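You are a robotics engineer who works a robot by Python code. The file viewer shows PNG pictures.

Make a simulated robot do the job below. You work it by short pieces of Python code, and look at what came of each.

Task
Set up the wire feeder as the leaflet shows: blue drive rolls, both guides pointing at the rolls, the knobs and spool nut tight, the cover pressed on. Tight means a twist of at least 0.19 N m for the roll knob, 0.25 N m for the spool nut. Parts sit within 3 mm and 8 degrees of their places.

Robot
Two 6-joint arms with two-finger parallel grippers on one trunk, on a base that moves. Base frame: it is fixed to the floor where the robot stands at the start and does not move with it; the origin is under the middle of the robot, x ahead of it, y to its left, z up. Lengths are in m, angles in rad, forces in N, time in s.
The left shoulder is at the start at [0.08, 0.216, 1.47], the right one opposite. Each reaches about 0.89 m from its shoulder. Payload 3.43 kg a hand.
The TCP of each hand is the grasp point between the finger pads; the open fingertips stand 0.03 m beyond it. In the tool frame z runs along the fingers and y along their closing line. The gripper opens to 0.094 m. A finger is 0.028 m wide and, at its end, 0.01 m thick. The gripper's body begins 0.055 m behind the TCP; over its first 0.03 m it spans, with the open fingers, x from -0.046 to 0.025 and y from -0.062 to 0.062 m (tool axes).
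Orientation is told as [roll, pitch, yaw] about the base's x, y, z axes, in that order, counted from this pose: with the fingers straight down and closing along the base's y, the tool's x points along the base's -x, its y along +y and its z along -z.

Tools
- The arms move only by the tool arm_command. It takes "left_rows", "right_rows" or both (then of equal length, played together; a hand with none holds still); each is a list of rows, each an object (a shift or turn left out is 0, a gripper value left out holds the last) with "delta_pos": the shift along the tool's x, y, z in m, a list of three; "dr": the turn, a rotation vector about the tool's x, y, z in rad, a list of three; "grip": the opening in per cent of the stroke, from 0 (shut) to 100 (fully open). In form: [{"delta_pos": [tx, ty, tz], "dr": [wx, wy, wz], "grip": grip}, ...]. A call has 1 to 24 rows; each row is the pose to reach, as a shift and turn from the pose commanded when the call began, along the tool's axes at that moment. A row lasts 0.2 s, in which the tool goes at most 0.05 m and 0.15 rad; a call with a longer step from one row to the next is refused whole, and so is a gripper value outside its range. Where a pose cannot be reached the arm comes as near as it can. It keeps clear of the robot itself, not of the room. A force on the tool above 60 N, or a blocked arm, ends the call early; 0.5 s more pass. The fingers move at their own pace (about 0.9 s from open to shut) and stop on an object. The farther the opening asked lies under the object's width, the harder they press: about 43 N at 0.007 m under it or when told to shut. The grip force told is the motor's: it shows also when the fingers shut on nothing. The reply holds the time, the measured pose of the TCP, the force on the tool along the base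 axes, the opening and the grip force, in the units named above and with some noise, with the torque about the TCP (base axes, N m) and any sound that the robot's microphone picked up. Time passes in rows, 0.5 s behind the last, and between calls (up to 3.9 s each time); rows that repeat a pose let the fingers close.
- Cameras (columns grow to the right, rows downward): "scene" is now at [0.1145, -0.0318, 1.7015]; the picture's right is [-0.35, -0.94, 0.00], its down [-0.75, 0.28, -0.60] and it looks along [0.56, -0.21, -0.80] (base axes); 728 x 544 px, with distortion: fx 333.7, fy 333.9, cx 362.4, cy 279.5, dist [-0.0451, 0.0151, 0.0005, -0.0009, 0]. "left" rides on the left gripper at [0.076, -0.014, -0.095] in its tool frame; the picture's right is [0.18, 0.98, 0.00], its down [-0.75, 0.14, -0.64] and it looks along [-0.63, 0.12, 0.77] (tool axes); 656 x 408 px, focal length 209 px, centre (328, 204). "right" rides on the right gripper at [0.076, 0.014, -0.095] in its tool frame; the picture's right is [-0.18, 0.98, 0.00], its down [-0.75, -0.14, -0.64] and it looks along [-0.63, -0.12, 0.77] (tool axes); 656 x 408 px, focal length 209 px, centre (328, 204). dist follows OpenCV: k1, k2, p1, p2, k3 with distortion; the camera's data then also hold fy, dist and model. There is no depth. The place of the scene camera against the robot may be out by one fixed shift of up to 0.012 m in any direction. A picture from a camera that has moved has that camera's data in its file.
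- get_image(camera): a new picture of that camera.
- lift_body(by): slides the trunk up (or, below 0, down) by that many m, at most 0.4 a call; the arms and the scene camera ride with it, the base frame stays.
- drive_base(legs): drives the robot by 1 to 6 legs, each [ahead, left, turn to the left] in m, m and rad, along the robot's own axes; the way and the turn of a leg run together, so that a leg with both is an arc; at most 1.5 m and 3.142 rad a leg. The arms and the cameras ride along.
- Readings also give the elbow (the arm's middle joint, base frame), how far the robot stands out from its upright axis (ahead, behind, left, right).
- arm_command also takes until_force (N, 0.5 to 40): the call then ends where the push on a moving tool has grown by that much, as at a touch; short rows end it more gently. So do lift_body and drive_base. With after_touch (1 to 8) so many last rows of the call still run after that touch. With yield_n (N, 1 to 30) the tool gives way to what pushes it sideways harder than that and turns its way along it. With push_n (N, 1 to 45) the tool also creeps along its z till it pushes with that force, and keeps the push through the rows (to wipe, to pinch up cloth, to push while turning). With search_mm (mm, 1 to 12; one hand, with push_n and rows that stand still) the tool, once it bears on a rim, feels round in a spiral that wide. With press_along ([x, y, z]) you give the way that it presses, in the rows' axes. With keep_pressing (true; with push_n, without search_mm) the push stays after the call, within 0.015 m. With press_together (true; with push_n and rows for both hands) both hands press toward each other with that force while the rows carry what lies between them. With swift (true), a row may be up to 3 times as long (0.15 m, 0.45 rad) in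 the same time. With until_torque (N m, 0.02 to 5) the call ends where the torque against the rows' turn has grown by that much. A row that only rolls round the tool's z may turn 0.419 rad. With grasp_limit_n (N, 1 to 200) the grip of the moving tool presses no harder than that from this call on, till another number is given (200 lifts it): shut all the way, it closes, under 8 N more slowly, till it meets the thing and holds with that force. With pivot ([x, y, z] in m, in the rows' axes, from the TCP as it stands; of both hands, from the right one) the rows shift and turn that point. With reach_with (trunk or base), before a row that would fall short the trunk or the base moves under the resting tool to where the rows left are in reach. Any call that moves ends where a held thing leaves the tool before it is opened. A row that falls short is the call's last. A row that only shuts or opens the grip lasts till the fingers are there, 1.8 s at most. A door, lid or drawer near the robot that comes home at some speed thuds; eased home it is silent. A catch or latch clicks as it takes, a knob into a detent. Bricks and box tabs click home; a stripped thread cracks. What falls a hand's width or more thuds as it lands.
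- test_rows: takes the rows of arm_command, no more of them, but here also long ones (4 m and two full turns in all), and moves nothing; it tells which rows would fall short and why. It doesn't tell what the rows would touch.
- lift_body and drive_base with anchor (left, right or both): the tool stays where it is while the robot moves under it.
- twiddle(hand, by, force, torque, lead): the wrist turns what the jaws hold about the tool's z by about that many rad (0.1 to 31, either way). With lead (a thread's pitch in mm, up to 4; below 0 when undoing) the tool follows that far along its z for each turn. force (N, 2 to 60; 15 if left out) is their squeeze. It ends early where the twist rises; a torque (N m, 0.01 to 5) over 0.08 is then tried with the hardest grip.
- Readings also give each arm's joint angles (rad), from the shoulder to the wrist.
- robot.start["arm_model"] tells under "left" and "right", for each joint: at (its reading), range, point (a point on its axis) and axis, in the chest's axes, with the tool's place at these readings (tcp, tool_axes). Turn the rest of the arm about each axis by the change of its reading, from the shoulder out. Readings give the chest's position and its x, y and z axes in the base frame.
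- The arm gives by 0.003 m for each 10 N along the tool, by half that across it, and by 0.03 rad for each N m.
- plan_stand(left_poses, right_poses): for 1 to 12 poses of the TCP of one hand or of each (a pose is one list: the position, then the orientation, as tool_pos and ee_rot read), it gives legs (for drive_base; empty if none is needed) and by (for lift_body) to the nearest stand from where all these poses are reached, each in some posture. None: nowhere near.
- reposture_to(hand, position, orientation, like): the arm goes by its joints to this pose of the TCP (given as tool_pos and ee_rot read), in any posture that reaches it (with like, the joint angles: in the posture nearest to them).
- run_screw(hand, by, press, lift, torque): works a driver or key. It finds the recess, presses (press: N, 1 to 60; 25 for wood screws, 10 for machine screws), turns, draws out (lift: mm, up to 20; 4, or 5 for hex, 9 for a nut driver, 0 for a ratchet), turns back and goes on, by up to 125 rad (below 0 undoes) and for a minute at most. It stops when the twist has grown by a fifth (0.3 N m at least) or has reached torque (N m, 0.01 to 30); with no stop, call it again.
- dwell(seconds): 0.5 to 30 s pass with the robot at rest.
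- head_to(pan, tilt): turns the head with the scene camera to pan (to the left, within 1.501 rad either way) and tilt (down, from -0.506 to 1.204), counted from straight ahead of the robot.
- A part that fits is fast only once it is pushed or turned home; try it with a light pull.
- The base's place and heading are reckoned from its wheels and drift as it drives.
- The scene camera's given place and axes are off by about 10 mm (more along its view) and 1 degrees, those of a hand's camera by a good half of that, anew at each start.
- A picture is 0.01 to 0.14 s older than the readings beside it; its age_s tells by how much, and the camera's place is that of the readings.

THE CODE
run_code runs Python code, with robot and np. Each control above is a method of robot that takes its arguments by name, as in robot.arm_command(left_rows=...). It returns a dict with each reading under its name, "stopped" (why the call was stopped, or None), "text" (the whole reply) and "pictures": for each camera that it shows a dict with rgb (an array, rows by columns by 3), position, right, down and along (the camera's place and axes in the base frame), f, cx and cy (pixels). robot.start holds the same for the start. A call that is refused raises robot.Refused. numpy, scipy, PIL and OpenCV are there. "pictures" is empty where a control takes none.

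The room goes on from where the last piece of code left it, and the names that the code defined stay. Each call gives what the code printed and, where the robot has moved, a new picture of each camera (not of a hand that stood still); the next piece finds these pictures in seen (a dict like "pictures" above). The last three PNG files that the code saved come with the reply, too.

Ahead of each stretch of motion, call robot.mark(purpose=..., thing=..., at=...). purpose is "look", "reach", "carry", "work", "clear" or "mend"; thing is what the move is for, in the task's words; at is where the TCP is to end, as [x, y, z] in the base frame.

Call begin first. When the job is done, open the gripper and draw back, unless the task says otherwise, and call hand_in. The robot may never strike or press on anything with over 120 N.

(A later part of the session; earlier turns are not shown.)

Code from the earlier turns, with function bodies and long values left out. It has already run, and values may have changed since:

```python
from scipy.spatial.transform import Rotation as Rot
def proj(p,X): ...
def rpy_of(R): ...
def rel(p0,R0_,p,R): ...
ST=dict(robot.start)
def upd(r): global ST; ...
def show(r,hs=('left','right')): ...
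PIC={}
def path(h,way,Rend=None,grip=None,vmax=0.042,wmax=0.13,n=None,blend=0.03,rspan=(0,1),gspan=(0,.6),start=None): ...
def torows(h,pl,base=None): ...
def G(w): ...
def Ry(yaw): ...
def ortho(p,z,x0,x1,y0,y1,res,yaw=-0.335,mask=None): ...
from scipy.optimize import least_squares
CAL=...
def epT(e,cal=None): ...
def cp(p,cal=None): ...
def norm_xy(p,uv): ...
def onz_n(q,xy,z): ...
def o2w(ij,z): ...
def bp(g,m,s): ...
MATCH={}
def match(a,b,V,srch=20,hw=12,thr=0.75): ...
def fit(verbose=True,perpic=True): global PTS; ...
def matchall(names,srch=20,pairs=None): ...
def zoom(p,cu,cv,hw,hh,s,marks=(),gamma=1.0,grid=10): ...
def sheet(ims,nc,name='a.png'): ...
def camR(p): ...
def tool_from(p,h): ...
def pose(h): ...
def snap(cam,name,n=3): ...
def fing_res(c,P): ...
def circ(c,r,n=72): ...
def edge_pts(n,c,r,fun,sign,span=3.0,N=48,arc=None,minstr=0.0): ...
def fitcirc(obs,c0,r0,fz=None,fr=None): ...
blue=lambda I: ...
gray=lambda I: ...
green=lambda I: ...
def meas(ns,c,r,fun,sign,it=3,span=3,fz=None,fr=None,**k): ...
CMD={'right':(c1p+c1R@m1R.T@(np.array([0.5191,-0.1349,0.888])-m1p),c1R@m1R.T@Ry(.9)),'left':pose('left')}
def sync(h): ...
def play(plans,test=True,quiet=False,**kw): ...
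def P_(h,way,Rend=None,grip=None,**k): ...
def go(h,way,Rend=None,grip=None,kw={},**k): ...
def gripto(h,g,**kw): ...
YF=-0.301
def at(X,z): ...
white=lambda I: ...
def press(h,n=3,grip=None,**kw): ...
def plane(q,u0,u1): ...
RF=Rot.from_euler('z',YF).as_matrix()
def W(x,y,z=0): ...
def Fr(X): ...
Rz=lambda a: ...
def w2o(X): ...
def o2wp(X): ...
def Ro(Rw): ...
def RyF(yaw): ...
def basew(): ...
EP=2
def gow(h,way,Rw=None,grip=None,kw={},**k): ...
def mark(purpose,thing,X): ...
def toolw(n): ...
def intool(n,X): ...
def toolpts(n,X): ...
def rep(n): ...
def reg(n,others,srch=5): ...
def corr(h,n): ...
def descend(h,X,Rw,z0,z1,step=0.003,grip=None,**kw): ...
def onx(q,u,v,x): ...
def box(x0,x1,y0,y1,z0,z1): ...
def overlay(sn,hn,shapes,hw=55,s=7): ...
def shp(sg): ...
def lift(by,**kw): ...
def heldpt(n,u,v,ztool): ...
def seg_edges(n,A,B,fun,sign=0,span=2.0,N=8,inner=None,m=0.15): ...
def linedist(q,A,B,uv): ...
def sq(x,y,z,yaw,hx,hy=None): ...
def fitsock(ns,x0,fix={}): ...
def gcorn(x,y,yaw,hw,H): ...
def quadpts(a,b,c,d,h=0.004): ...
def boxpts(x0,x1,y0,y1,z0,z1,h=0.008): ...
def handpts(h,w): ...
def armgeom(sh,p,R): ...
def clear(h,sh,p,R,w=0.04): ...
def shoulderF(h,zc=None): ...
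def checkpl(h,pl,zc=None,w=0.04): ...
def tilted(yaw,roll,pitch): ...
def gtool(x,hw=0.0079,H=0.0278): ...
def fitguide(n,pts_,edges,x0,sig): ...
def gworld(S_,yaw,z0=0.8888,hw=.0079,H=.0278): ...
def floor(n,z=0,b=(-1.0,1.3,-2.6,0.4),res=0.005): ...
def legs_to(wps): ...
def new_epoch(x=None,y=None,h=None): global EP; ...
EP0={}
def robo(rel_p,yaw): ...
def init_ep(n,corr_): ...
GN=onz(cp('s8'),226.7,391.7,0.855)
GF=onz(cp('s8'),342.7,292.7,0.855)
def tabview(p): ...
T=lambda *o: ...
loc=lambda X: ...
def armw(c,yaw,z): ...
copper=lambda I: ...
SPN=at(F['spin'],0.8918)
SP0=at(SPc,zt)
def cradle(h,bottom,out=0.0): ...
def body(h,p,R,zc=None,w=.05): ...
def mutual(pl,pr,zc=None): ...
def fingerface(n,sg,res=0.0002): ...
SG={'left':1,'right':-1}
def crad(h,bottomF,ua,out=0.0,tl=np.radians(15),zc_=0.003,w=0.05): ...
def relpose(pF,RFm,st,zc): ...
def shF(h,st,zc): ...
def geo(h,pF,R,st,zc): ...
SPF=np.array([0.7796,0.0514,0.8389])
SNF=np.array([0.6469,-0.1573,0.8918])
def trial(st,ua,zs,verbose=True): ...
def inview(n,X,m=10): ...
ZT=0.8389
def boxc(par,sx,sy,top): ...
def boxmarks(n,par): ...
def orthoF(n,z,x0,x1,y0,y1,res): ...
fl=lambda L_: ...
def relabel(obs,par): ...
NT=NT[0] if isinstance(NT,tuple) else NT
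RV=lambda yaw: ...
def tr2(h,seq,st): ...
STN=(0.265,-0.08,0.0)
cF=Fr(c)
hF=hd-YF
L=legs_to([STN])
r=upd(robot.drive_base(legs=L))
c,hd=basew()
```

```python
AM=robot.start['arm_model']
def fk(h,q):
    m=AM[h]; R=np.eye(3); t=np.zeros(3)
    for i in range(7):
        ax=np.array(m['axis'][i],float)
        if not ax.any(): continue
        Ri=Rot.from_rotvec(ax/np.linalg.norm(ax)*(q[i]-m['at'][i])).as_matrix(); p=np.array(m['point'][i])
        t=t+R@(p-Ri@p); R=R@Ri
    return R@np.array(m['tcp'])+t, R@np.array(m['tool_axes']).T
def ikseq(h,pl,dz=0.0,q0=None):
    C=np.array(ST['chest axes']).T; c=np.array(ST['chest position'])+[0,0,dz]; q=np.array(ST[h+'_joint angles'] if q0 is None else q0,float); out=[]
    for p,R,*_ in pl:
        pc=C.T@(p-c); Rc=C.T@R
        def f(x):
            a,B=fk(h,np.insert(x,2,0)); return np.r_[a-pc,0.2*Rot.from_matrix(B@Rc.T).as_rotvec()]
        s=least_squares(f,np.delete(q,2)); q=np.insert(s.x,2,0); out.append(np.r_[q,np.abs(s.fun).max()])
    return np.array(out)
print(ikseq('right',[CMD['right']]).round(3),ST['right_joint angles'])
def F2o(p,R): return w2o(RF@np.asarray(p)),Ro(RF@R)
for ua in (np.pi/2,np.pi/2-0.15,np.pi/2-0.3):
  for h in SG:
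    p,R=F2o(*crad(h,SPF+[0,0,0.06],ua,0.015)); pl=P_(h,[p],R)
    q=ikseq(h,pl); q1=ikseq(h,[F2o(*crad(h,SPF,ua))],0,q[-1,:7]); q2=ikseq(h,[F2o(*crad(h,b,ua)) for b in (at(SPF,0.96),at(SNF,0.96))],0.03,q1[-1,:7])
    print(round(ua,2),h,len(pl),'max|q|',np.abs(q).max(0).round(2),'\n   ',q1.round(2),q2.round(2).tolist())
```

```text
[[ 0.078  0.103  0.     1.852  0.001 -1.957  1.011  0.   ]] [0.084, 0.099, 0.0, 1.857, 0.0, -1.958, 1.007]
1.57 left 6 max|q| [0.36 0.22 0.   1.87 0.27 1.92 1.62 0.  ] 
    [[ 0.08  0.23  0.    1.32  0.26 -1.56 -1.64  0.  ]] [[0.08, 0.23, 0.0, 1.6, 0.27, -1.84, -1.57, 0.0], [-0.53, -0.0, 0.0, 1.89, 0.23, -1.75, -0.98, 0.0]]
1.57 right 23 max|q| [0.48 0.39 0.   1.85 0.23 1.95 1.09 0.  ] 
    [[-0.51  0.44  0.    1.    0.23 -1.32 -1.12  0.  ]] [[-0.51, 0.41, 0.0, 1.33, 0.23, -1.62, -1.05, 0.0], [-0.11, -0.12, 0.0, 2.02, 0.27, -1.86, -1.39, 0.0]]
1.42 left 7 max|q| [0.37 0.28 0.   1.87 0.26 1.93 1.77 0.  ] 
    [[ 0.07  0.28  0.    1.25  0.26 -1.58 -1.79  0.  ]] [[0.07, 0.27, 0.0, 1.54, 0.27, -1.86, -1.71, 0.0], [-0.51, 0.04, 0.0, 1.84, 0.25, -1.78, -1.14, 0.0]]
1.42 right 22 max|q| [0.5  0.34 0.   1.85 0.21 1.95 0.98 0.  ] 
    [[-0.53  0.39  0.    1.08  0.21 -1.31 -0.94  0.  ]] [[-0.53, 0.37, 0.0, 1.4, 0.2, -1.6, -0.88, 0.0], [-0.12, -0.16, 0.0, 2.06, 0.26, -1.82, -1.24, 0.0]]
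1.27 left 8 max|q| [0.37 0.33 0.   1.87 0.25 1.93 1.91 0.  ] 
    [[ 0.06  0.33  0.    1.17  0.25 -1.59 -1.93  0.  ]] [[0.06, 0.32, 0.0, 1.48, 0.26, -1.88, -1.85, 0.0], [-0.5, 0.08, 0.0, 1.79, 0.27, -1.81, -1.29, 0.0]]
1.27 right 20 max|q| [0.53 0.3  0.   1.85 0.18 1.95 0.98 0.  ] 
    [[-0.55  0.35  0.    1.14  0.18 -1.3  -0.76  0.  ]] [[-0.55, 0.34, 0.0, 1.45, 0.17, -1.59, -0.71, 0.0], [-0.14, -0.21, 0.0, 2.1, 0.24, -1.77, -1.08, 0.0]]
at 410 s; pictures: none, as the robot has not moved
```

```python
UA=np.pi/2
pls={}
for h,via in (('left',[0.745,0.085,0.982]),('right',[0.765,-0.11,0.985])):
    p,R=F2o(*crad(h,SPF+[0,0,0.05],UA,0.017)); pls[h]=P_(h,[w2o(W(*via)),p],R,G(0.05),n=24)
    RR=[CMD[h][1]]+[x[1] for x in pls[h]]; pp=np.array([CMD[h][0]]+[x[0] for x in pls[h]])
    print(h,max(Rot.from_matrix(RR[i+1]@RR[i].T).magnitude() for i in range(24)),np.linalg.norm(np.diff(pp,axis=0),axis=1).max()); checkpl(h,pls[h],w=0.05)
mm=mutual(pls['left'],pls['right']); print(mm)
if mm.min()>0.03:
    mark('reach','spool',W(*crad('left',SPF,UA)[0]))
    r=play(pls)
    snap('left','l41'); snap('right','r25'); snap('scene','s20')
```

```text
left 0.024304148264451885 0.008568180864564201
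{'D': 0.55, 'q6': 1.944, 'fore': 0.393, 'upper': 0.598, 'neck': 0.368, 'hand': 0.347, 'wall': 0.286, 'low': 0.898}
right 0.119918770848976 0.014754400429545535
{'D': 0.595, 'q6': 1.949, 'fore': 0.205, 'upper': 0.377, 'neck': 0.161, 'hand': 0.099, 'wall': 0.286, 'low': 0.898}
[0.167 0.165 0.163 0.164 0.168 0.172 0.17  0.165 0.16  0.157 0.154 0.147 0.139 0.132 0.125 0.12  0.116 0.114 0.113 0.107 0.101 0.096 0.093 0.091]
t 415.5 stopped: None
  left pos [0.8299, -0.1071, 0.93] rot [0.002, -0.269, -1.867] F [0.9, 0.2, -0.5] T [-0.01, 0.02, 0.04] w 0.0503 grip 0.1 q [0.113, 0.218, 0.0, 1.485, 0.272, -1.724, -1.639]
  right pos [0.7847, -0.2495, 0.9312] rot [0.0, -0.26, 1.275] F [-0.8, 0.8, -0.2] T [-0.02, 0.02, 0.01] w 0.0499 grip 0.0 q [-0.476, 0.382, 0.0, 1.253, 0.23, -1.518, -1.1]
  base [0.2783, -0.1561, -0.305] chest [0.277, -0.1547, 1.4683]
  > left joints allow a turn about the tool's z of: [1.222, -4.538]
  > right joints allow a turn about the tool's z of: [4.014, -1.92]
at 415 s; pictures: scene, right, left
```

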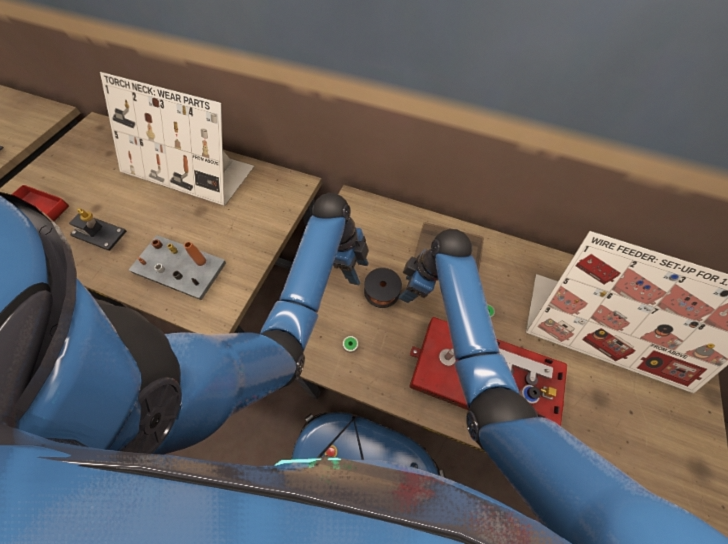

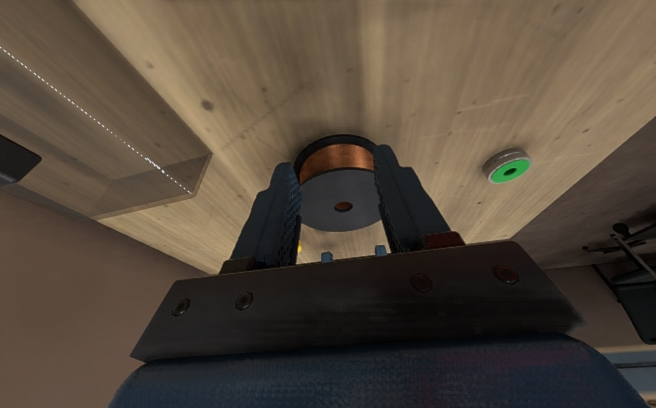

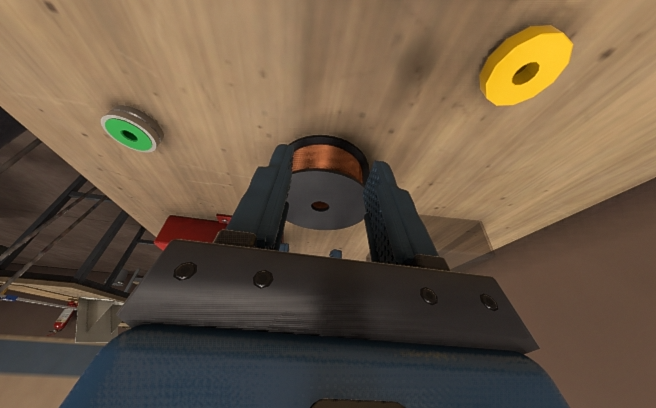

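```python
reg('l41',['s19','l40','l2','l33','l3','s16'],5)
reg('r25',['s19','l40','l2','l32','l29','s16'],5)
rep('l41'); rep('r25')
for h,n in (('left','l41'),('right','r25')):
    print(h,'want',crad(h,SPF+[0,0,0.05],UA,0.017)[0],'corr',Fr(corr(h,n)),'rot err',Rot.from_matrix(RF.T@toolw(n)[1]@crad(h,SPF,UA)[1].T).as_rotvec())
def spoolmarks(n,b): return [proj(cp(n),circ(b+[0,0,0.045],0.05)),proj(cp(n),circ(b+[0,0,0.045],0.0089)),proj(cp(n),circ(b,0.05))]
sheet([zoom(n,330,190,75,70,6,marks=spoolmarks(n,at(SP0,ZT)),gamma=0.75) for n in ('l41','r25')],2,'a.png')
```

```text
l41 matches [89, 59, 18, 27, 18, 64] corr [ 0.0001  0.0007 -0.0013  0.0005  0.0003 -0.0013] zt 0.8389
r25 matches [64, 24, 8, 15, 15, 26] corr [ 0.0004 -0.0014 -0.0008 -0.0001  0.0031  0.0004] zt 0.8395
l41 tool F [0.7786 0.1272 0.93  ] rpy F [ 0.0042 -0.2677 -1.5731]
r25 tool F [ 0.7788 -0.0225  0.9307] rpy F [ 0.0017 -0.2588  1.5703]
left want [0.7796 0.126  0.9302] corr [ 0.0005 -0.0016  0.0001] rot err [-0.0059 -0.0041 -0.0012]
right want [ 0.7796 -0.0232  0.9302] corr [ 0.0003 -0.0012 -0.0006] rot err [-0.003   0.0016 -0.0001]
at 415 s; pictures: a.png
```

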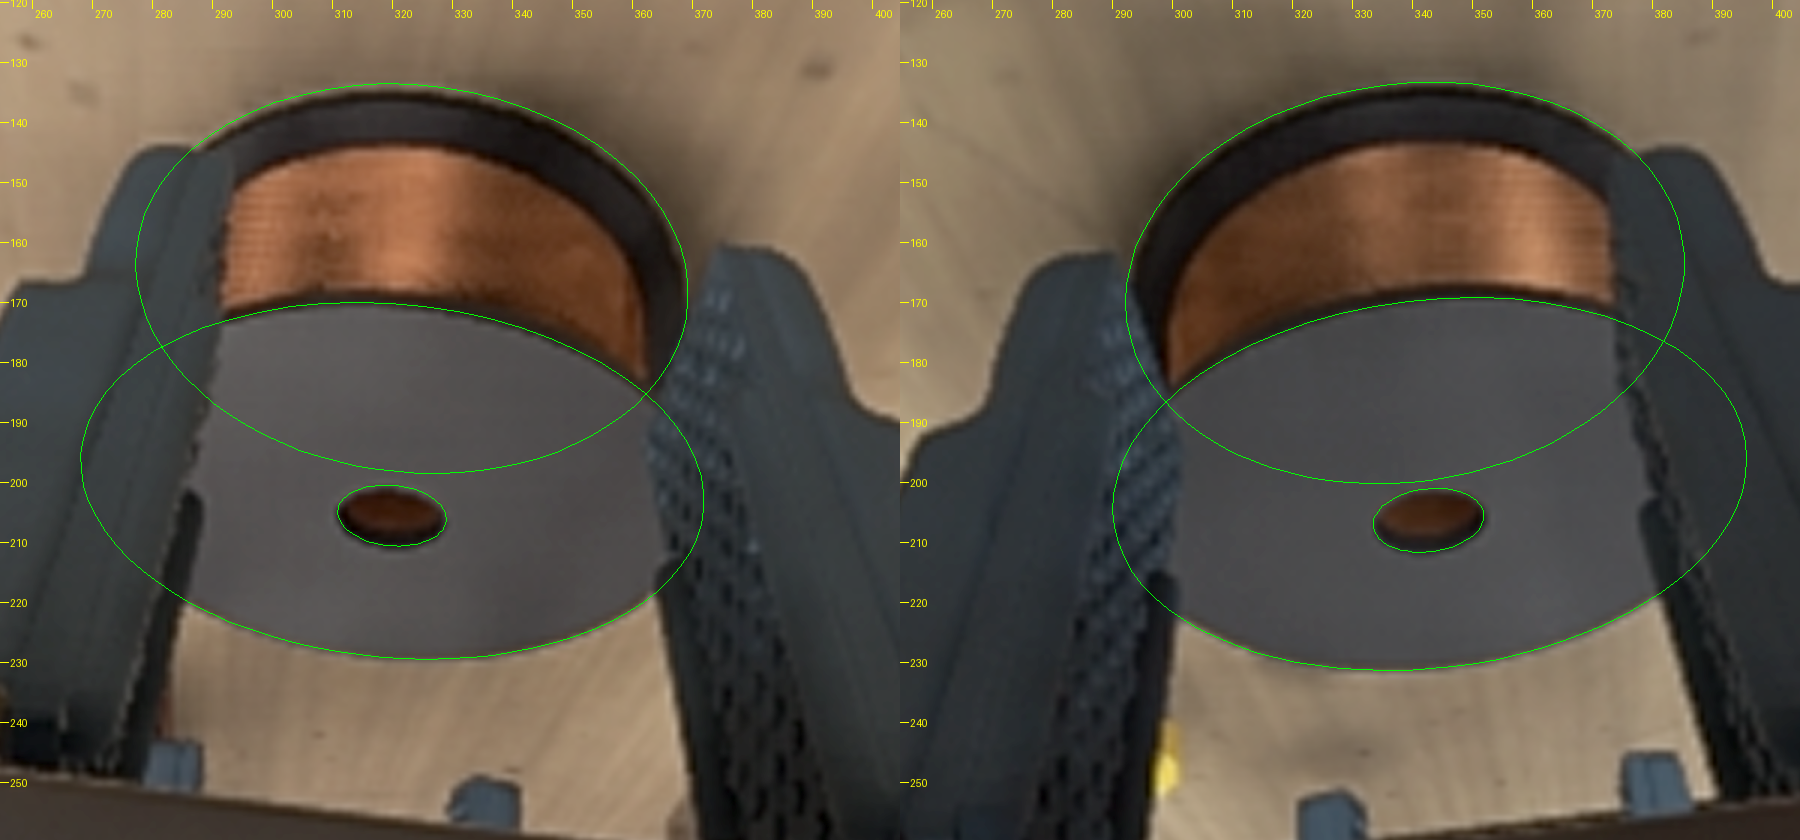

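```python
OFF={'left':corr('left','l41'),'right':corr('right','r25')}
def cradO(h,b,out=0.0):
    p,R=crad(h,b,UA,out); return w2o(RF@p+OFF[h]),Ro(RF@R)
pls={h:P_(h,[cradO(h,SPF,0.0025)[0]],cradO(h,SPF)[1],None,n=8) for h in SG}
mark('reach','spool',W(*crad('left',SPF,UA)[0]))
r=play(pls,until_force=7)
if r and not r['stopped']:
    mid=(CMD['left'][0]+CMD['right'][0])/2; PIV=[float(v) for v in CMD['right'][1].T@(mid-CMD['right'][0])]; print(PIV)
    mark('work','spool',W(*crad('left',SPF,UA)[0]))
    still=[{'delta_pos':[0,0,0]}]*6
    r=upd(robot.arm_command(left_rows=still,right_rows=still,push_n=18,press_together=True,pivot=PIV)); show(r)
snap('left','l42'); snap('right','r26')
```

```text
t 418.2 stopped: None
  left pos [0.8262, -0.1209, 0.88] rot [0.002, -0.269, -1.867] F [-0.3, 0.5, 0.6] T [-0.01, -0.02, 0.01] w 0.0503 grip 0.2 q [0.079, 0.227, 0.0, 1.316, 0.269, -1.56, -1.648]
  right pos [0.7918, -0.236, 0.879] rot [0.002, -0.26, 1.273] F [-0.5, 1.2, -0.5] T [-0.02, 0.01, -0.03] w 0.0499 grip 0.0 q [-0.501, 0.435, 0.0, 1.011, 0.234, -1.326, -1.119]
  base [0.2783, -0.1561, -0.305] chest [0.2771, -0.1546, 1.4683]
  > left joints allow a turn about the tool's z of: [1.222, -4.538]
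  > right joints allow a turn about the tool's z of: [4.014, -1.745]
[-0.05793059832794404, -6.952952093473862e-05, 0.01515536227542025]
t 419.6 stopped: None
  left pos [0.8242, -0.1257, 0.879] rot [0.004, -0.263, -1.866] F [4.2, 17.5, -0.4] T [-0.1, 0.0, -0.08] w 0.0509 grip 1.5 q [0.065, 0.227, 0.0, 1.316, 0.264, -1.555, -1.634]
  right pos [0.7924, -0.2325, 0.8799] rot [0.003, -0.253, 1.276] F [-4.7, -19.0, 1.3] T [0.09, -0.02, 0.1] w 0.0502 grip 1.1 q [-0.511, 0.447, 0.0, 0.99, 0.23, -1.321, -1.112]
  base [0.2783, -0.1561, -0.305] chest [0.2769, -0.1547, 1.4683]
  > left joints allow a turn about the tool's z of: [1.396, -4.538]
  > right joints allow a turn about the tool's z of: [4.014, -1.745]
at 420 s; pictures: scene, right, left
```

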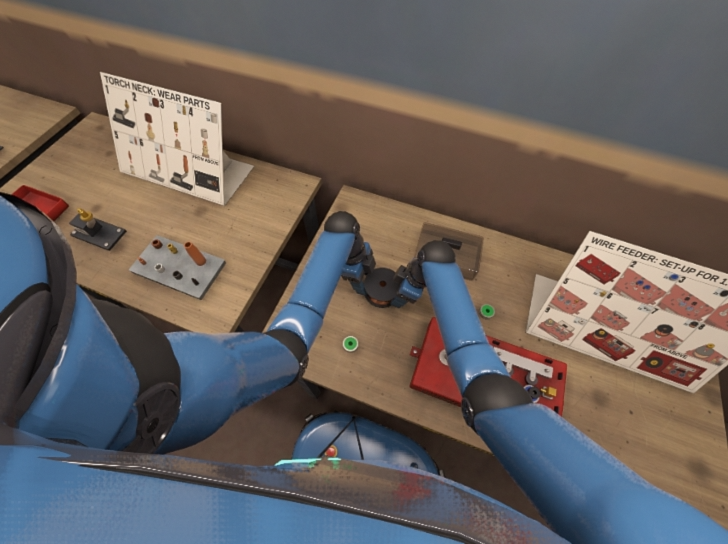

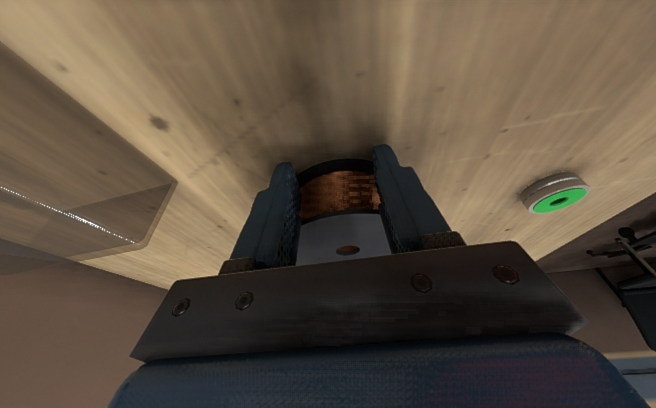

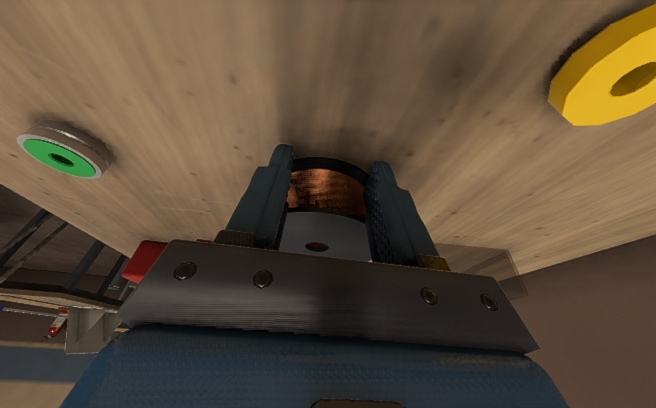

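```python
mark('carry','spool',W(*crad('left',SNF,UA)[0]))
r=upd(robot.lift_body(by=0.03)); show(r)
snap('left','l43'); snap('right','r27')
sheet([zoom(n,330,205,75,65,6,gamma=0.6) for n in ('l42','l43','r26','r27')],2,'a.png')
```

```text
t 420.7 stopped: None
  left pos [0.8256, -0.128, 0.9068] rot [-0.001, -0.262, -1.864] F [4.0, 16.3, -4.7] T [-0.03, -0.01, -0.14] w 0.0509 grip 1.8 q [0.063, 0.225, 0.0, 1.319, 0.262, -1.557, -1.632]
  right pos [0.7914, -0.2321, 0.9048] rot [0.006, -0.251, 1.276] F [-3.5, -16.9, -5.7] T [-0.05, 0.05, 0.04] w 0.0504 grip 1.3 q [-0.511, 0.445, 0.0, 0.983, 0.229, -1.316, -1.112]
  base [0.2782, -0.1561, -0.305] chest [0.2783, -0.1558, 1.4973]
at 421 s; pictures: scene, right, left, a.png
```

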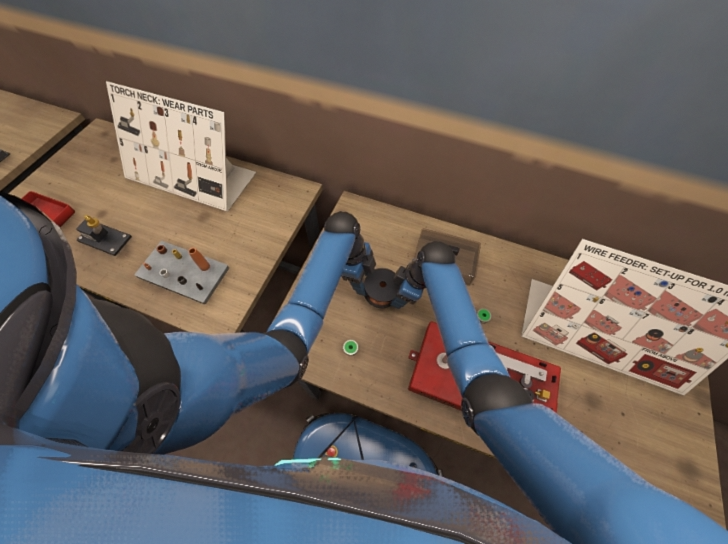

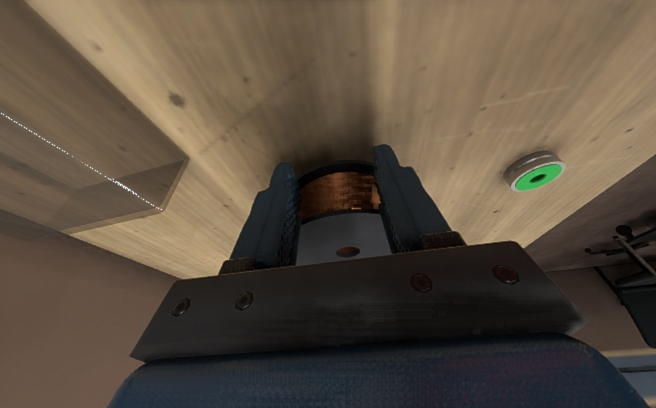

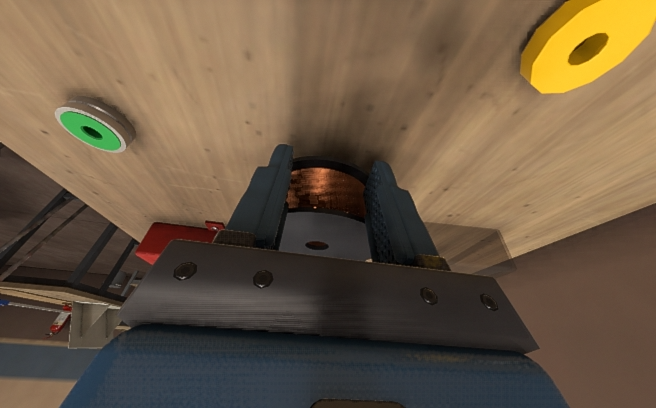

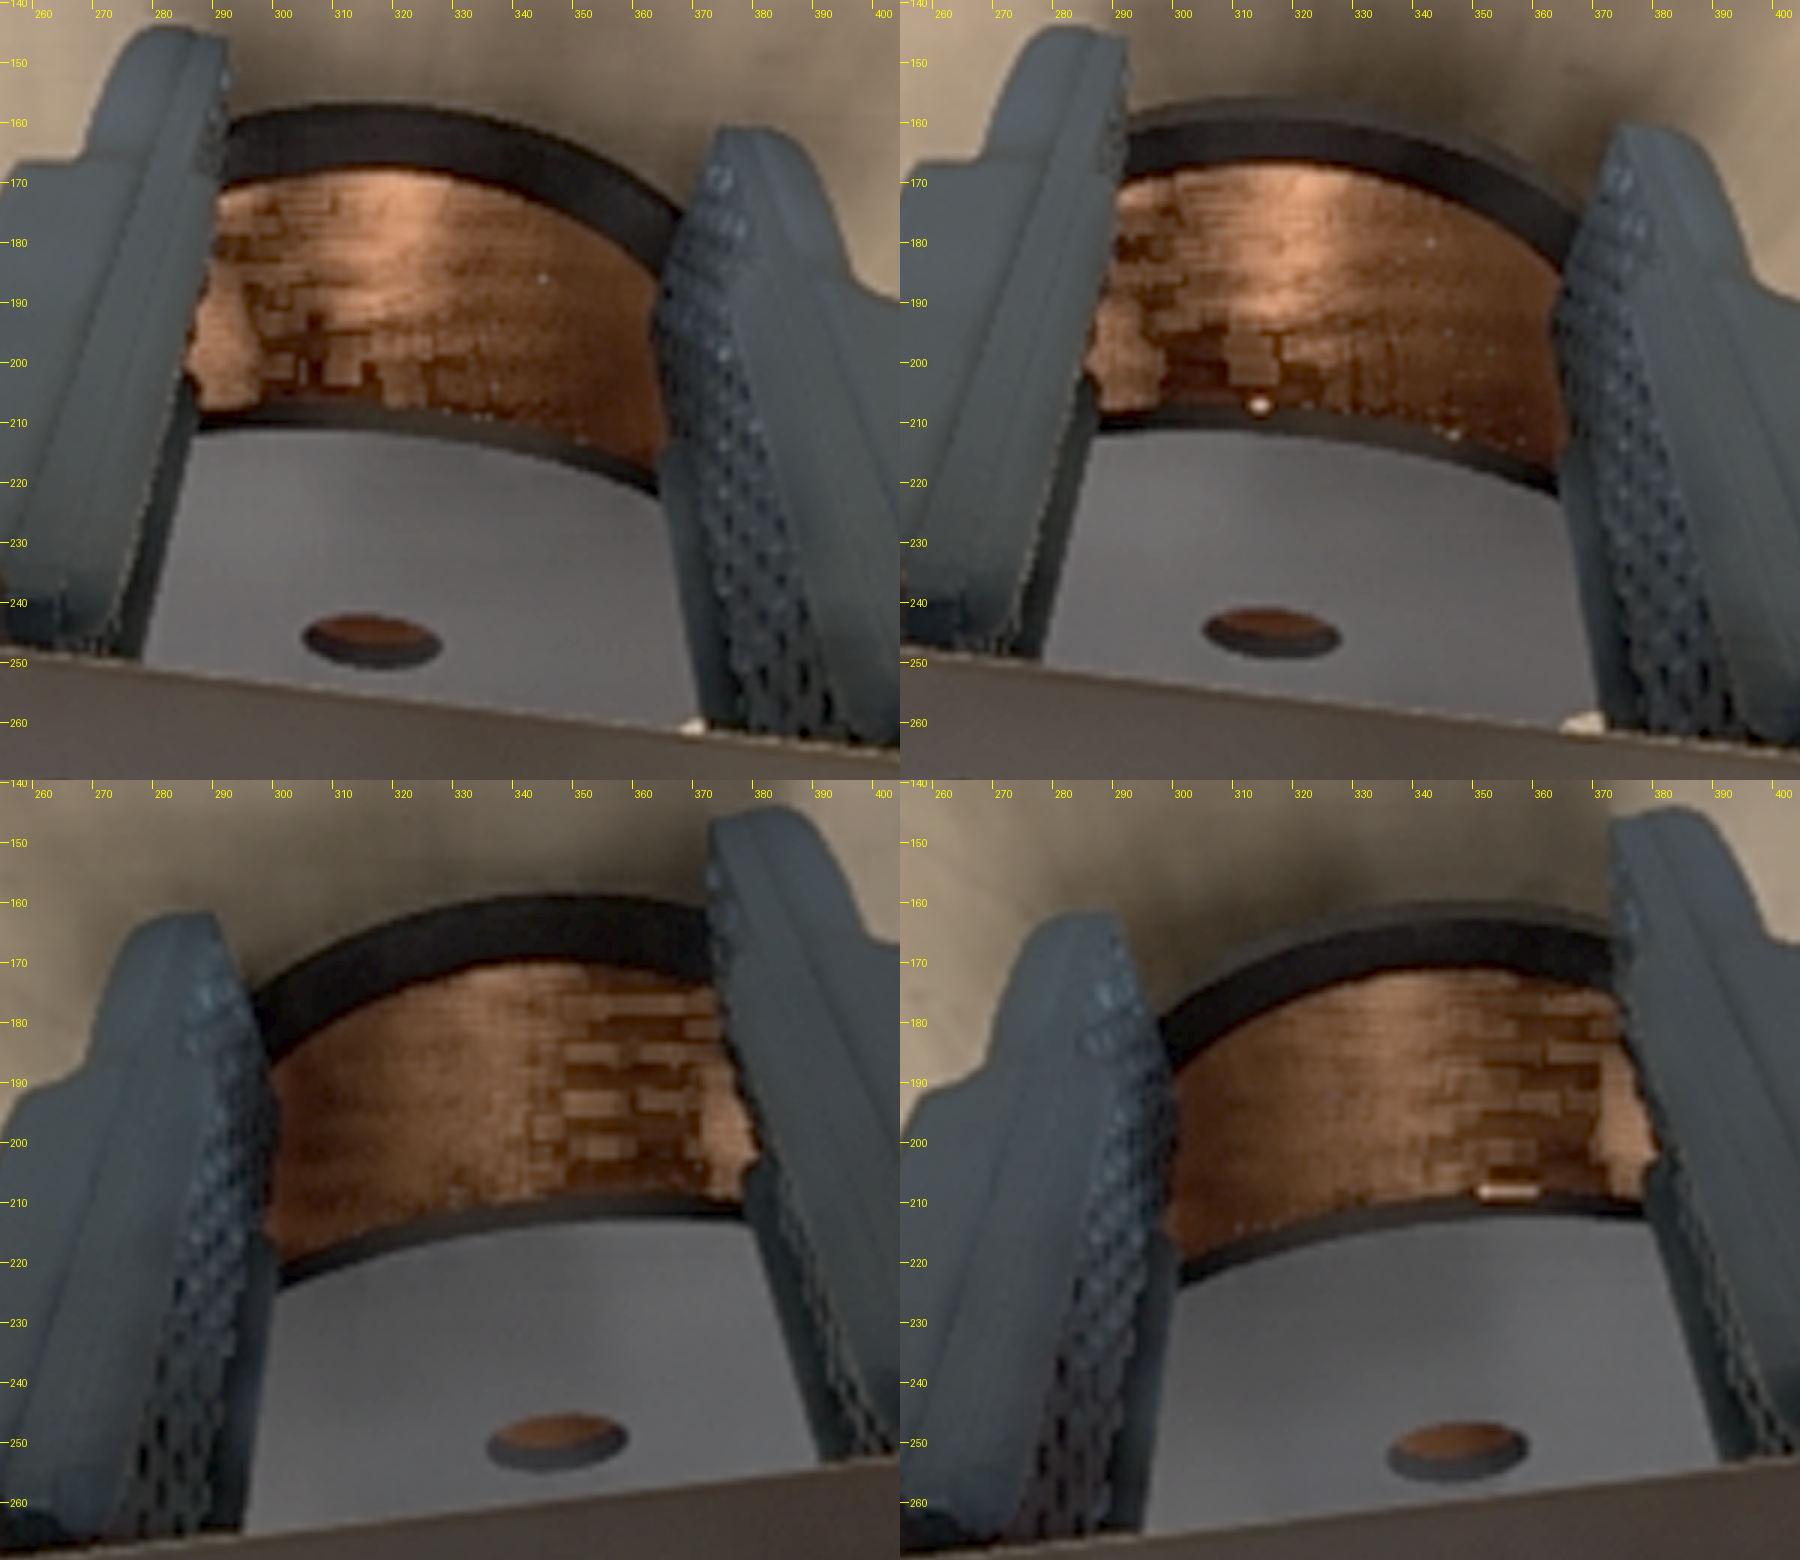

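```python
RC={h:cradO(h,SPF)[1] for h in SG}     # commanded orientations (odometry frame)
def both_rows(dF,dz={'left':0,'right':0}):
    out={}
    for h in SG:
        out[h+'_rows']=[{'delta_pos':[float(v) for v in RC[h].T@(epT(EP)[0].T@(RF@(np.array(d)+[0,0,dz[h]*(i+1)/len(dF)])))]} for i,d in enumerate(dF)]
    return out
midF=Fr(o2wp((pose('left')[0]+pose('right')[0])/2)); print(midF)
b0=np.array([midF[0],midF[1],midF[2]-0.0406]); 
pl=path('left',[np.array([0.774,0.043,0.935]),np.array([0.735,-0.02,0.959]),at(SNF,0.959)],np.eye(3),None,start=(b0,np.eye(3)),n=20)
dF=[p-b0 for p,_,_ in pl]; print((np.array(dF)+b0).round(3).tolist())
args=both_rows(dF,{'left':-0.001,'right':0.001})
t=robot.test_rows(**args)['text']; print(t)
if 'every row' in t:
    r=upd(robot.arm_command(**args,push_n=18,press_together=True,pivot=PIV)); show(r)
    snap('left','l44'); snap('right','r28'); snap('scene','s21')
```

```text
[0.7814 0.0511 0.9058]
[[0.781, 0.05, 0.871], [0.779, 0.049, 0.885], [0.778, 0.047, 0.901], [0.775, 0.044, 0.918], [0.772, 0.039, 0.931], [0.765, 0.029, 0.94], [0.757, 0.015, 0.945], [0.748, 0.002, 0.951], [0.74, -0.012, 0.955], [0.731, -0.026, 0.958], [0.722, -0.04, 0.959], [0.713, -0.055, 0.959], [0.703, -0.069, 0.959], [0.694, -0.083, 0.959], [0.685, -0.098, 0.959], [0.676, -0.112, 0.959], [0.667, -0.126, 0.959], [0.657, -0.141, 0.959], [0.65, -0.152, 0.959], [0.647, -0.157, 0.959]]
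every row is in reach
t 425.2 stopped: None
  left pos [0.6523, -0.2615, 1.009] rot [0.037, -0.255, -1.819] F [29.7, 28.6, 15.9] T [0.26, -0.93, 1.38] w 0.0529 grip 11.5 q [-0.497, -0.024, 0.0, 1.951, 0.194, -1.756, -0.963]
  right pos [0.6045, -0.3999, 1.0042] rot [0.002, -0.256, 1.279] F [0.1, 0.3, -0.4] T [-0.03, 0.02, 0.02] w 0.0498 grip 0.0 q [-0.063, -0.126, 0.0, 2.035, 0.274, -1.881, -1.428]
  base [0.2816, -0.1535, -0.301] chest [0.2836, -0.1468, 1.4965]
  > left joints allow a turn about the tool's z of: [1.92, -4.014]
  > right joints allow a turn about the tool's z of: [4.363, -1.571]
at 425 s; pictures: scene, right, left
```

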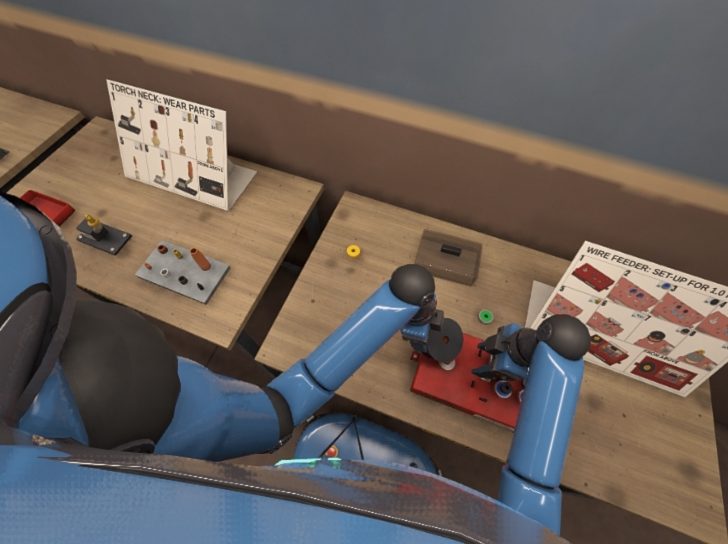

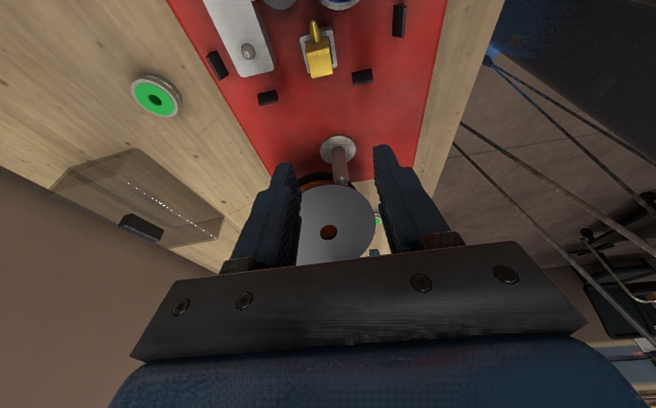

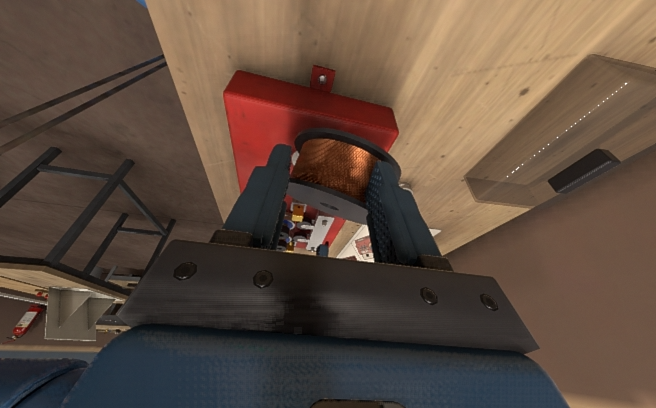

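```python
print(r['text'])
sheet([zoom('l44',340,185,80,75,6,gamma=0.65),zoom('r28',335,200,80,75,6,gamma=0.65),zoom('s21',445,345,40,37,12,gamma=0.7)],2,'a.png')
```

```text
time: 425.2
left_tool_pos: [0.6523, -0.2615, 1.009]
left_ee_rot: [0.037, -0.255, -1.819]
left_contact_force: [29.7, 28.6, 15.9]
left_ft_torque: [0.26, -0.93, 1.38]
left_width: 0.0529
left_finger_force: 11.5
left_joint angles: [-0.497, -0.024, 0.0, 1.951, 0.194, -1.756, -0.963]
left_elbow: [0.4368, 0.0095, 1.1351]
right_tool_pos: [0.6045, -0.3999, 1.0042]
right_ee_rot: [0.002, -0.256, 1.279]
right_contact_force: [0.1, 0.3, -0.4]
right_ft_torque: [-0.03, 0.02, 0.02]
right_width: 0.0498
right_finger_force: 0.0
right_joint angles: [-0.063, -0.126, 0.0, 2.035, 0.274, -1.881, -1.428]
right_elbow: [0.2826, -0.3807, 1.1328]
left joints allow a turn about the tool's z of: [1.92, -4.014]
right joints allow a turn about the tool's z of: [4.363, -1.571]
trunk travel left (down, up): [-0.829, 0.011]
robot x, y, heading: [0.2816, -0.1535, -0.301]
stands out: [0.437, 0.393, 0.323, 0.362]
chest position: [0.2836, -0.1468, 1.4965]
chest axes: [[0.9549, -0.2969, -0.0024], [0.2969, 0.9549, -0.0064], [0.0041, 0.0054, 1.0]]
head pan, tilt: [0.351, 1.079]
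at 425 s; pictures: a.png
```

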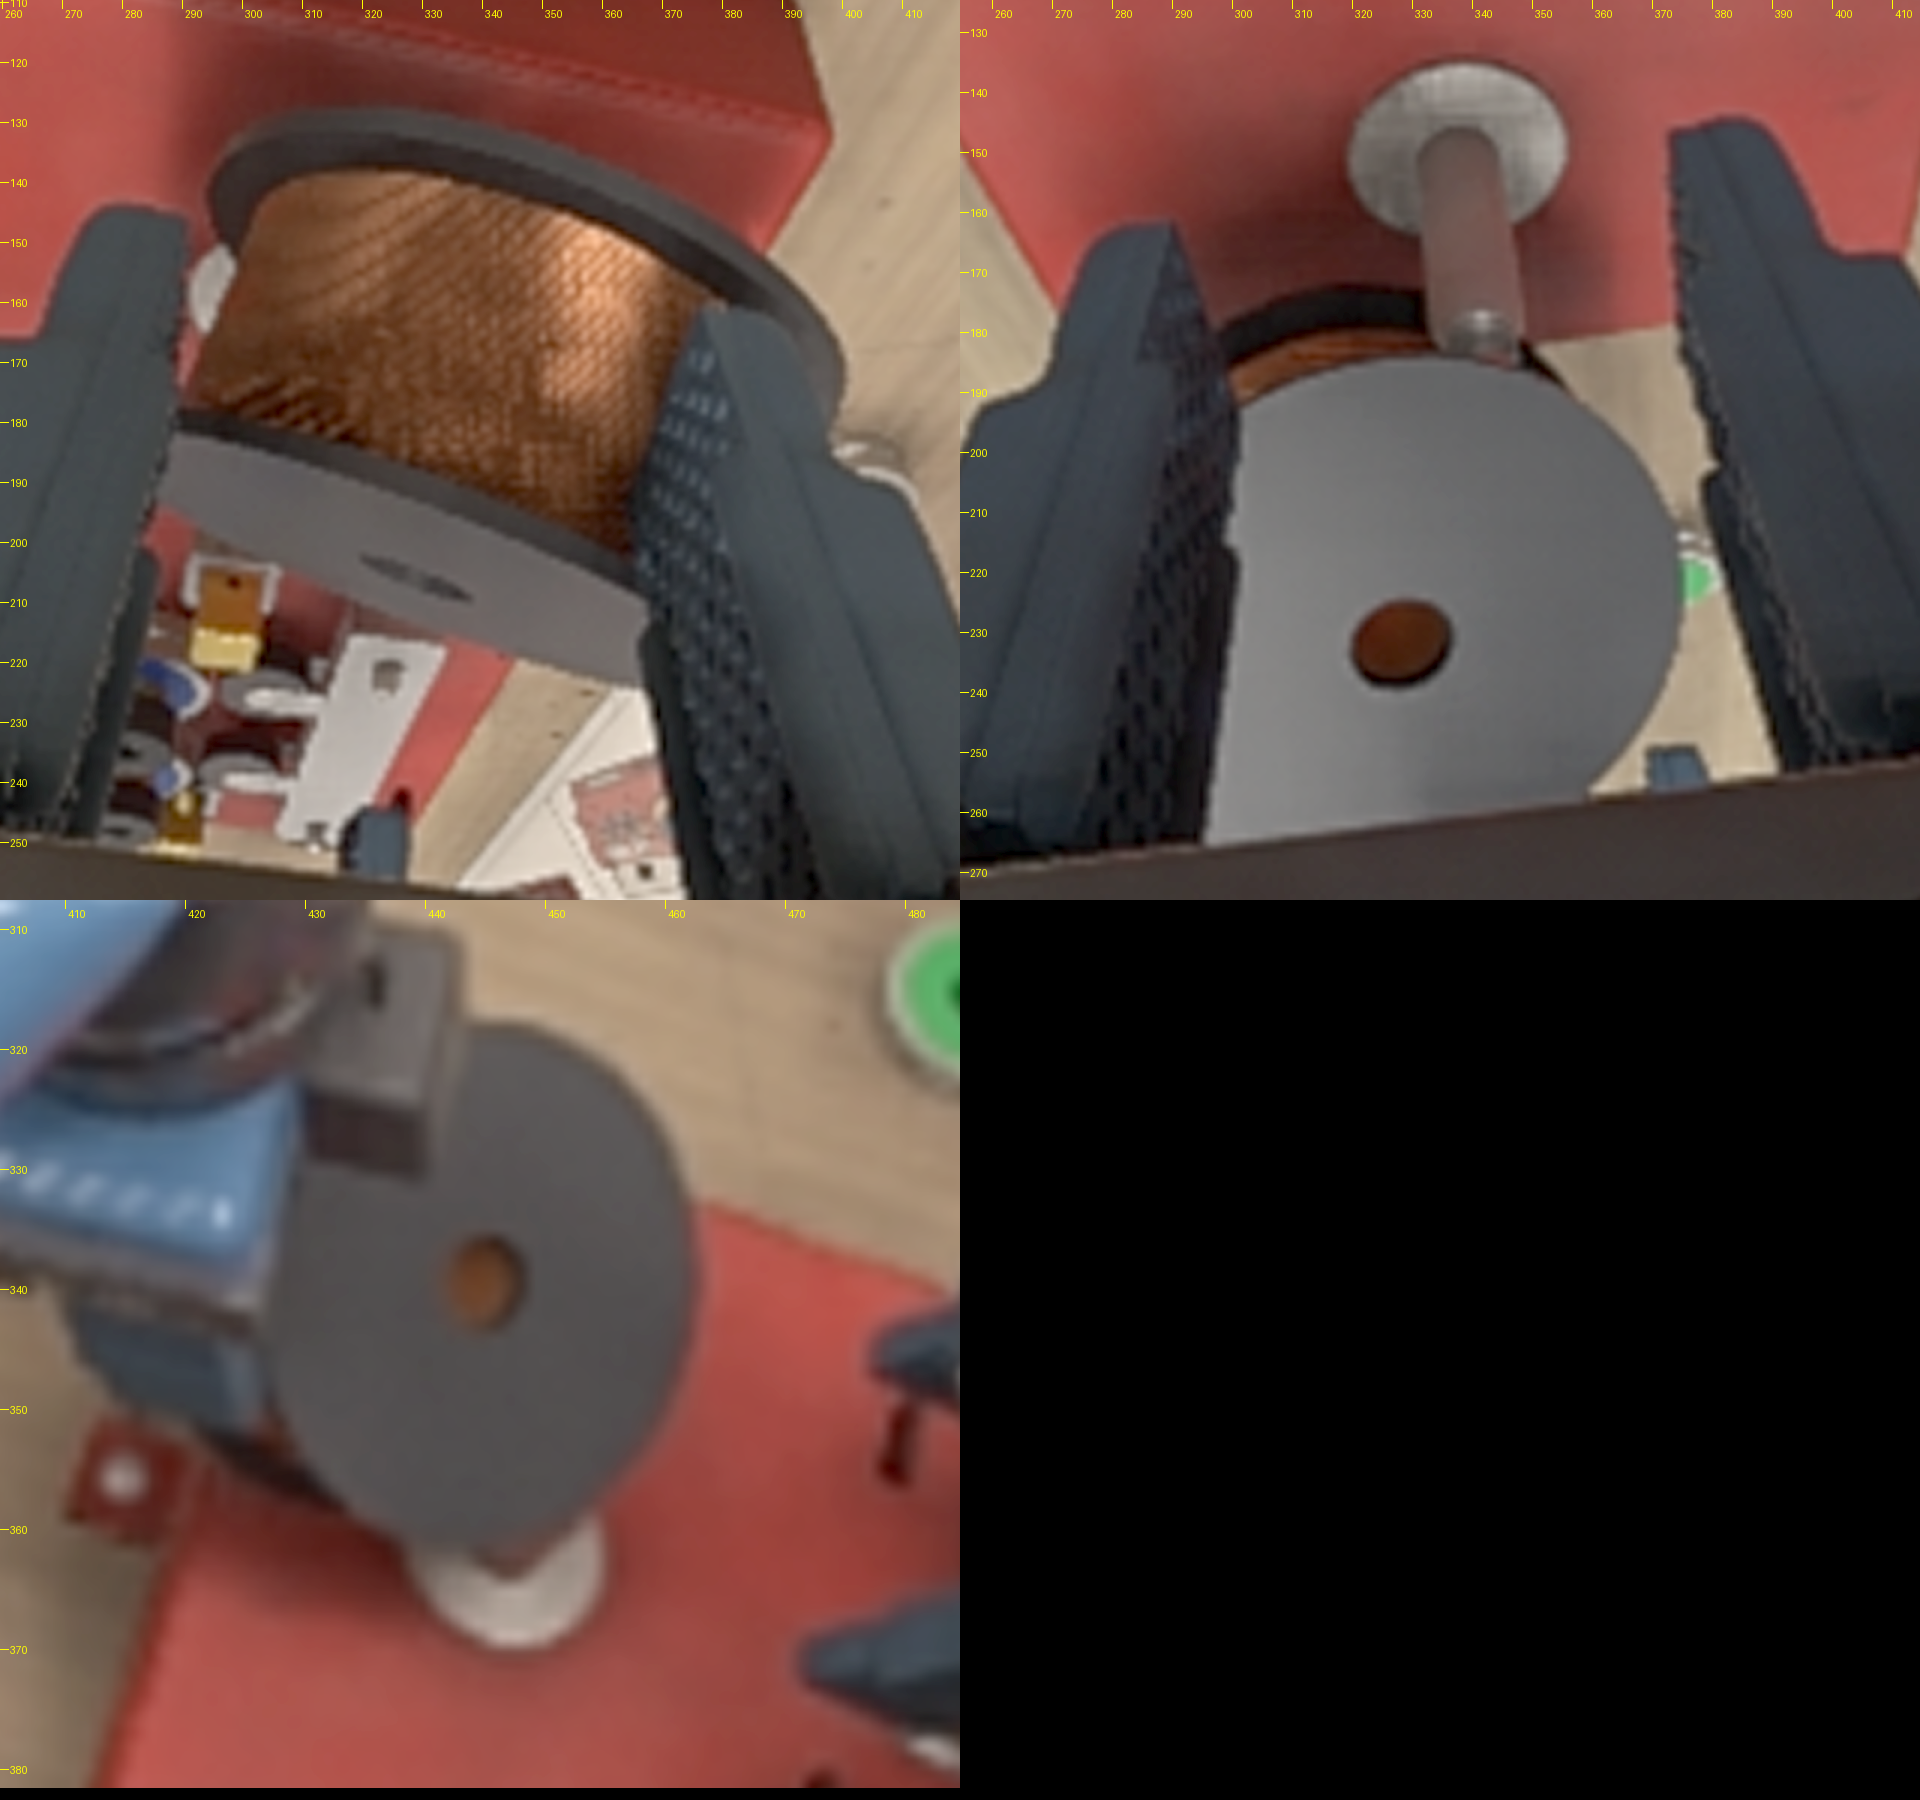

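```python
new_epoch(); 
for n in ('l44','r28','s21'): PIC[n]['ep']=EP
reg('s21',['s19','s16','s8'],8)
reg('l44',['s19','s21','l40','l32','l2','l41'],8)
reg('r28',['s19','s21','l40','r24','l2','r25'],8)
rep('l44'); rep('r28'); print(CAL['ep'][EP-1],CAL['ep'][EP])
def spR(a): return RF@Rot.from_rotvec([a[3],a[4],0]).as_matrix()
def spcirc(a,z,rad,n=180):
    t=np.linspace(0,2*np.pi,n); return RF@np.array(a[:3])+(np.c_[rad*np.cos(t),rad*np.sin(t),np.full(n,z)])@spR(a).T
def spmarks(n,a): return [proj(cp(n),spcirc(a,z,rad)) for z,rad in ((.045,.0495),(.045,.0089),(0,.0495),(0.003,.0412))]
def polyd(P,uv):
    A=P[:-1];B=P[1:];d=B-A; t=np.clip(((uv-A)*d).sum(1)/(d*d).sum(1),0,1); e=A+d*t[:,None]-uv; i=np.argmin((e*e).sum(1)); return (d[i,0]*e[i,1]-d[i,1]*e[i,0])/np.linalg.norm(d[i])
def spfit(a0,cen,edges,rad=0.0495):
    def f(a):
        res=[2*(proj(cp(n),RF@a[:3]+spR(a)@[0,0,.045])[0]-uv) for n,uv in cen]
        for n,z,pts_ in edges:
            P=proj(cp(n),spcirc(a,z,rad)); res.append([polyd(P,np.array(q_)) for q_ in pts_])
        return np.concatenate(res)
    s=least_squares(f,a0,x_scale=[1e-3]*3+[1e-2]*2,loss='soft_l1'); print(s.x.round(4),s.fun.round(1)); return s.x
A1=spfit([0.675,-0.11,0.93,0.4,0],[('l44',(329,206)),('r28',(328.2,231.9)),('s21',(444.8,339.4))],
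 [('r28',.045,[(310,187.5),(333,183.9),(355,189),(368,200),(375,217),(372,238),(360,256)]),('s21',.045,[(446,317.7),(456,321.5),(462.3,333),(462,346),(455.5,357.5),(441,362),(433,358)]),
  ('l44',0,[(294,142),(303,130.5),(323,127.3),(350,132.5),(380,147),(398,166)]),('l44',.045,[(290,182.5),(320,189.5),(350,201),(300,201),(330,214.5),(360,223.5)]),('r28',0,[(300,178.5),(320,172.2)])])
print('axis F',RF.T@spR(A1)[:,2],'tilt deg',np.degrees(np.hypot(A1[3],A1[4])))
sheet([zoom('l44',340,185,80,75,6,gamma=0.65,marks=spmarks('l44',A1)),zoom('r28',335,200,80,75,6,gamma=0.65,marks=spmarks('r28',A1)+[proj(cp('r28'),circ(at(SPN,z),rr)) for z,rr in((.8918,.02),(.9368,.008),(.947,.006))]),zoom('s21',445,345,40,37,12,gamma=0.7,marks=spmarks('s21',A1))],2,'a.png')
```

```text
s21 matches [118, 53, 52] corr [-0.      0.0001  0.0002  0.0003 -0.0006  0.0003] zt 0.8395
l44 matches [35, 33, 21, 25, 10, 10] corr [-0.0002  0.0002 -0.0004 -0.0021 -0.0006 -0.0002] zt 0.8395
r28 matches [22, 11, 11, 9, 7, 11] corr [ 0.0001 -0.0005 -0.0007  0.0008  0.0012 -0.0001] zt 0.8398
l44 tool F [ 0.6555 -0.0709  1.0103] rpy F [ 0.0394 -0.255  -1.5247]
r28 tool F [ 0.6478 -0.2192  1.0057] rpy F [ 0.0021 -0.2548  1.5706]
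[-0.0514 -0.001  -0.0086] [-0.0515 -0.0003 -0.0085]
[ 0.677  -0.108   0.9355  0.4712 -0.2374] [-1.4 -0.3 -0.1 -0.3  0.1  0.1 -1.3 -0.7 -1.1 -0.7 -0.2  0.1 -0.5  0.2 -0.4 -0.2 -0.1 -0.5 -0.7 -0.6 -0.6  1.  -0.1 -0.5 -0.2  0.2  0.2 -0.4 -0.2  0.7 -0.4
 -0.5  1.2  0.9]
axis F [-0.2266 -0.4497  0.864 ] tilt deg 30.232828236756593
at 425 s; pictures: a.png
```

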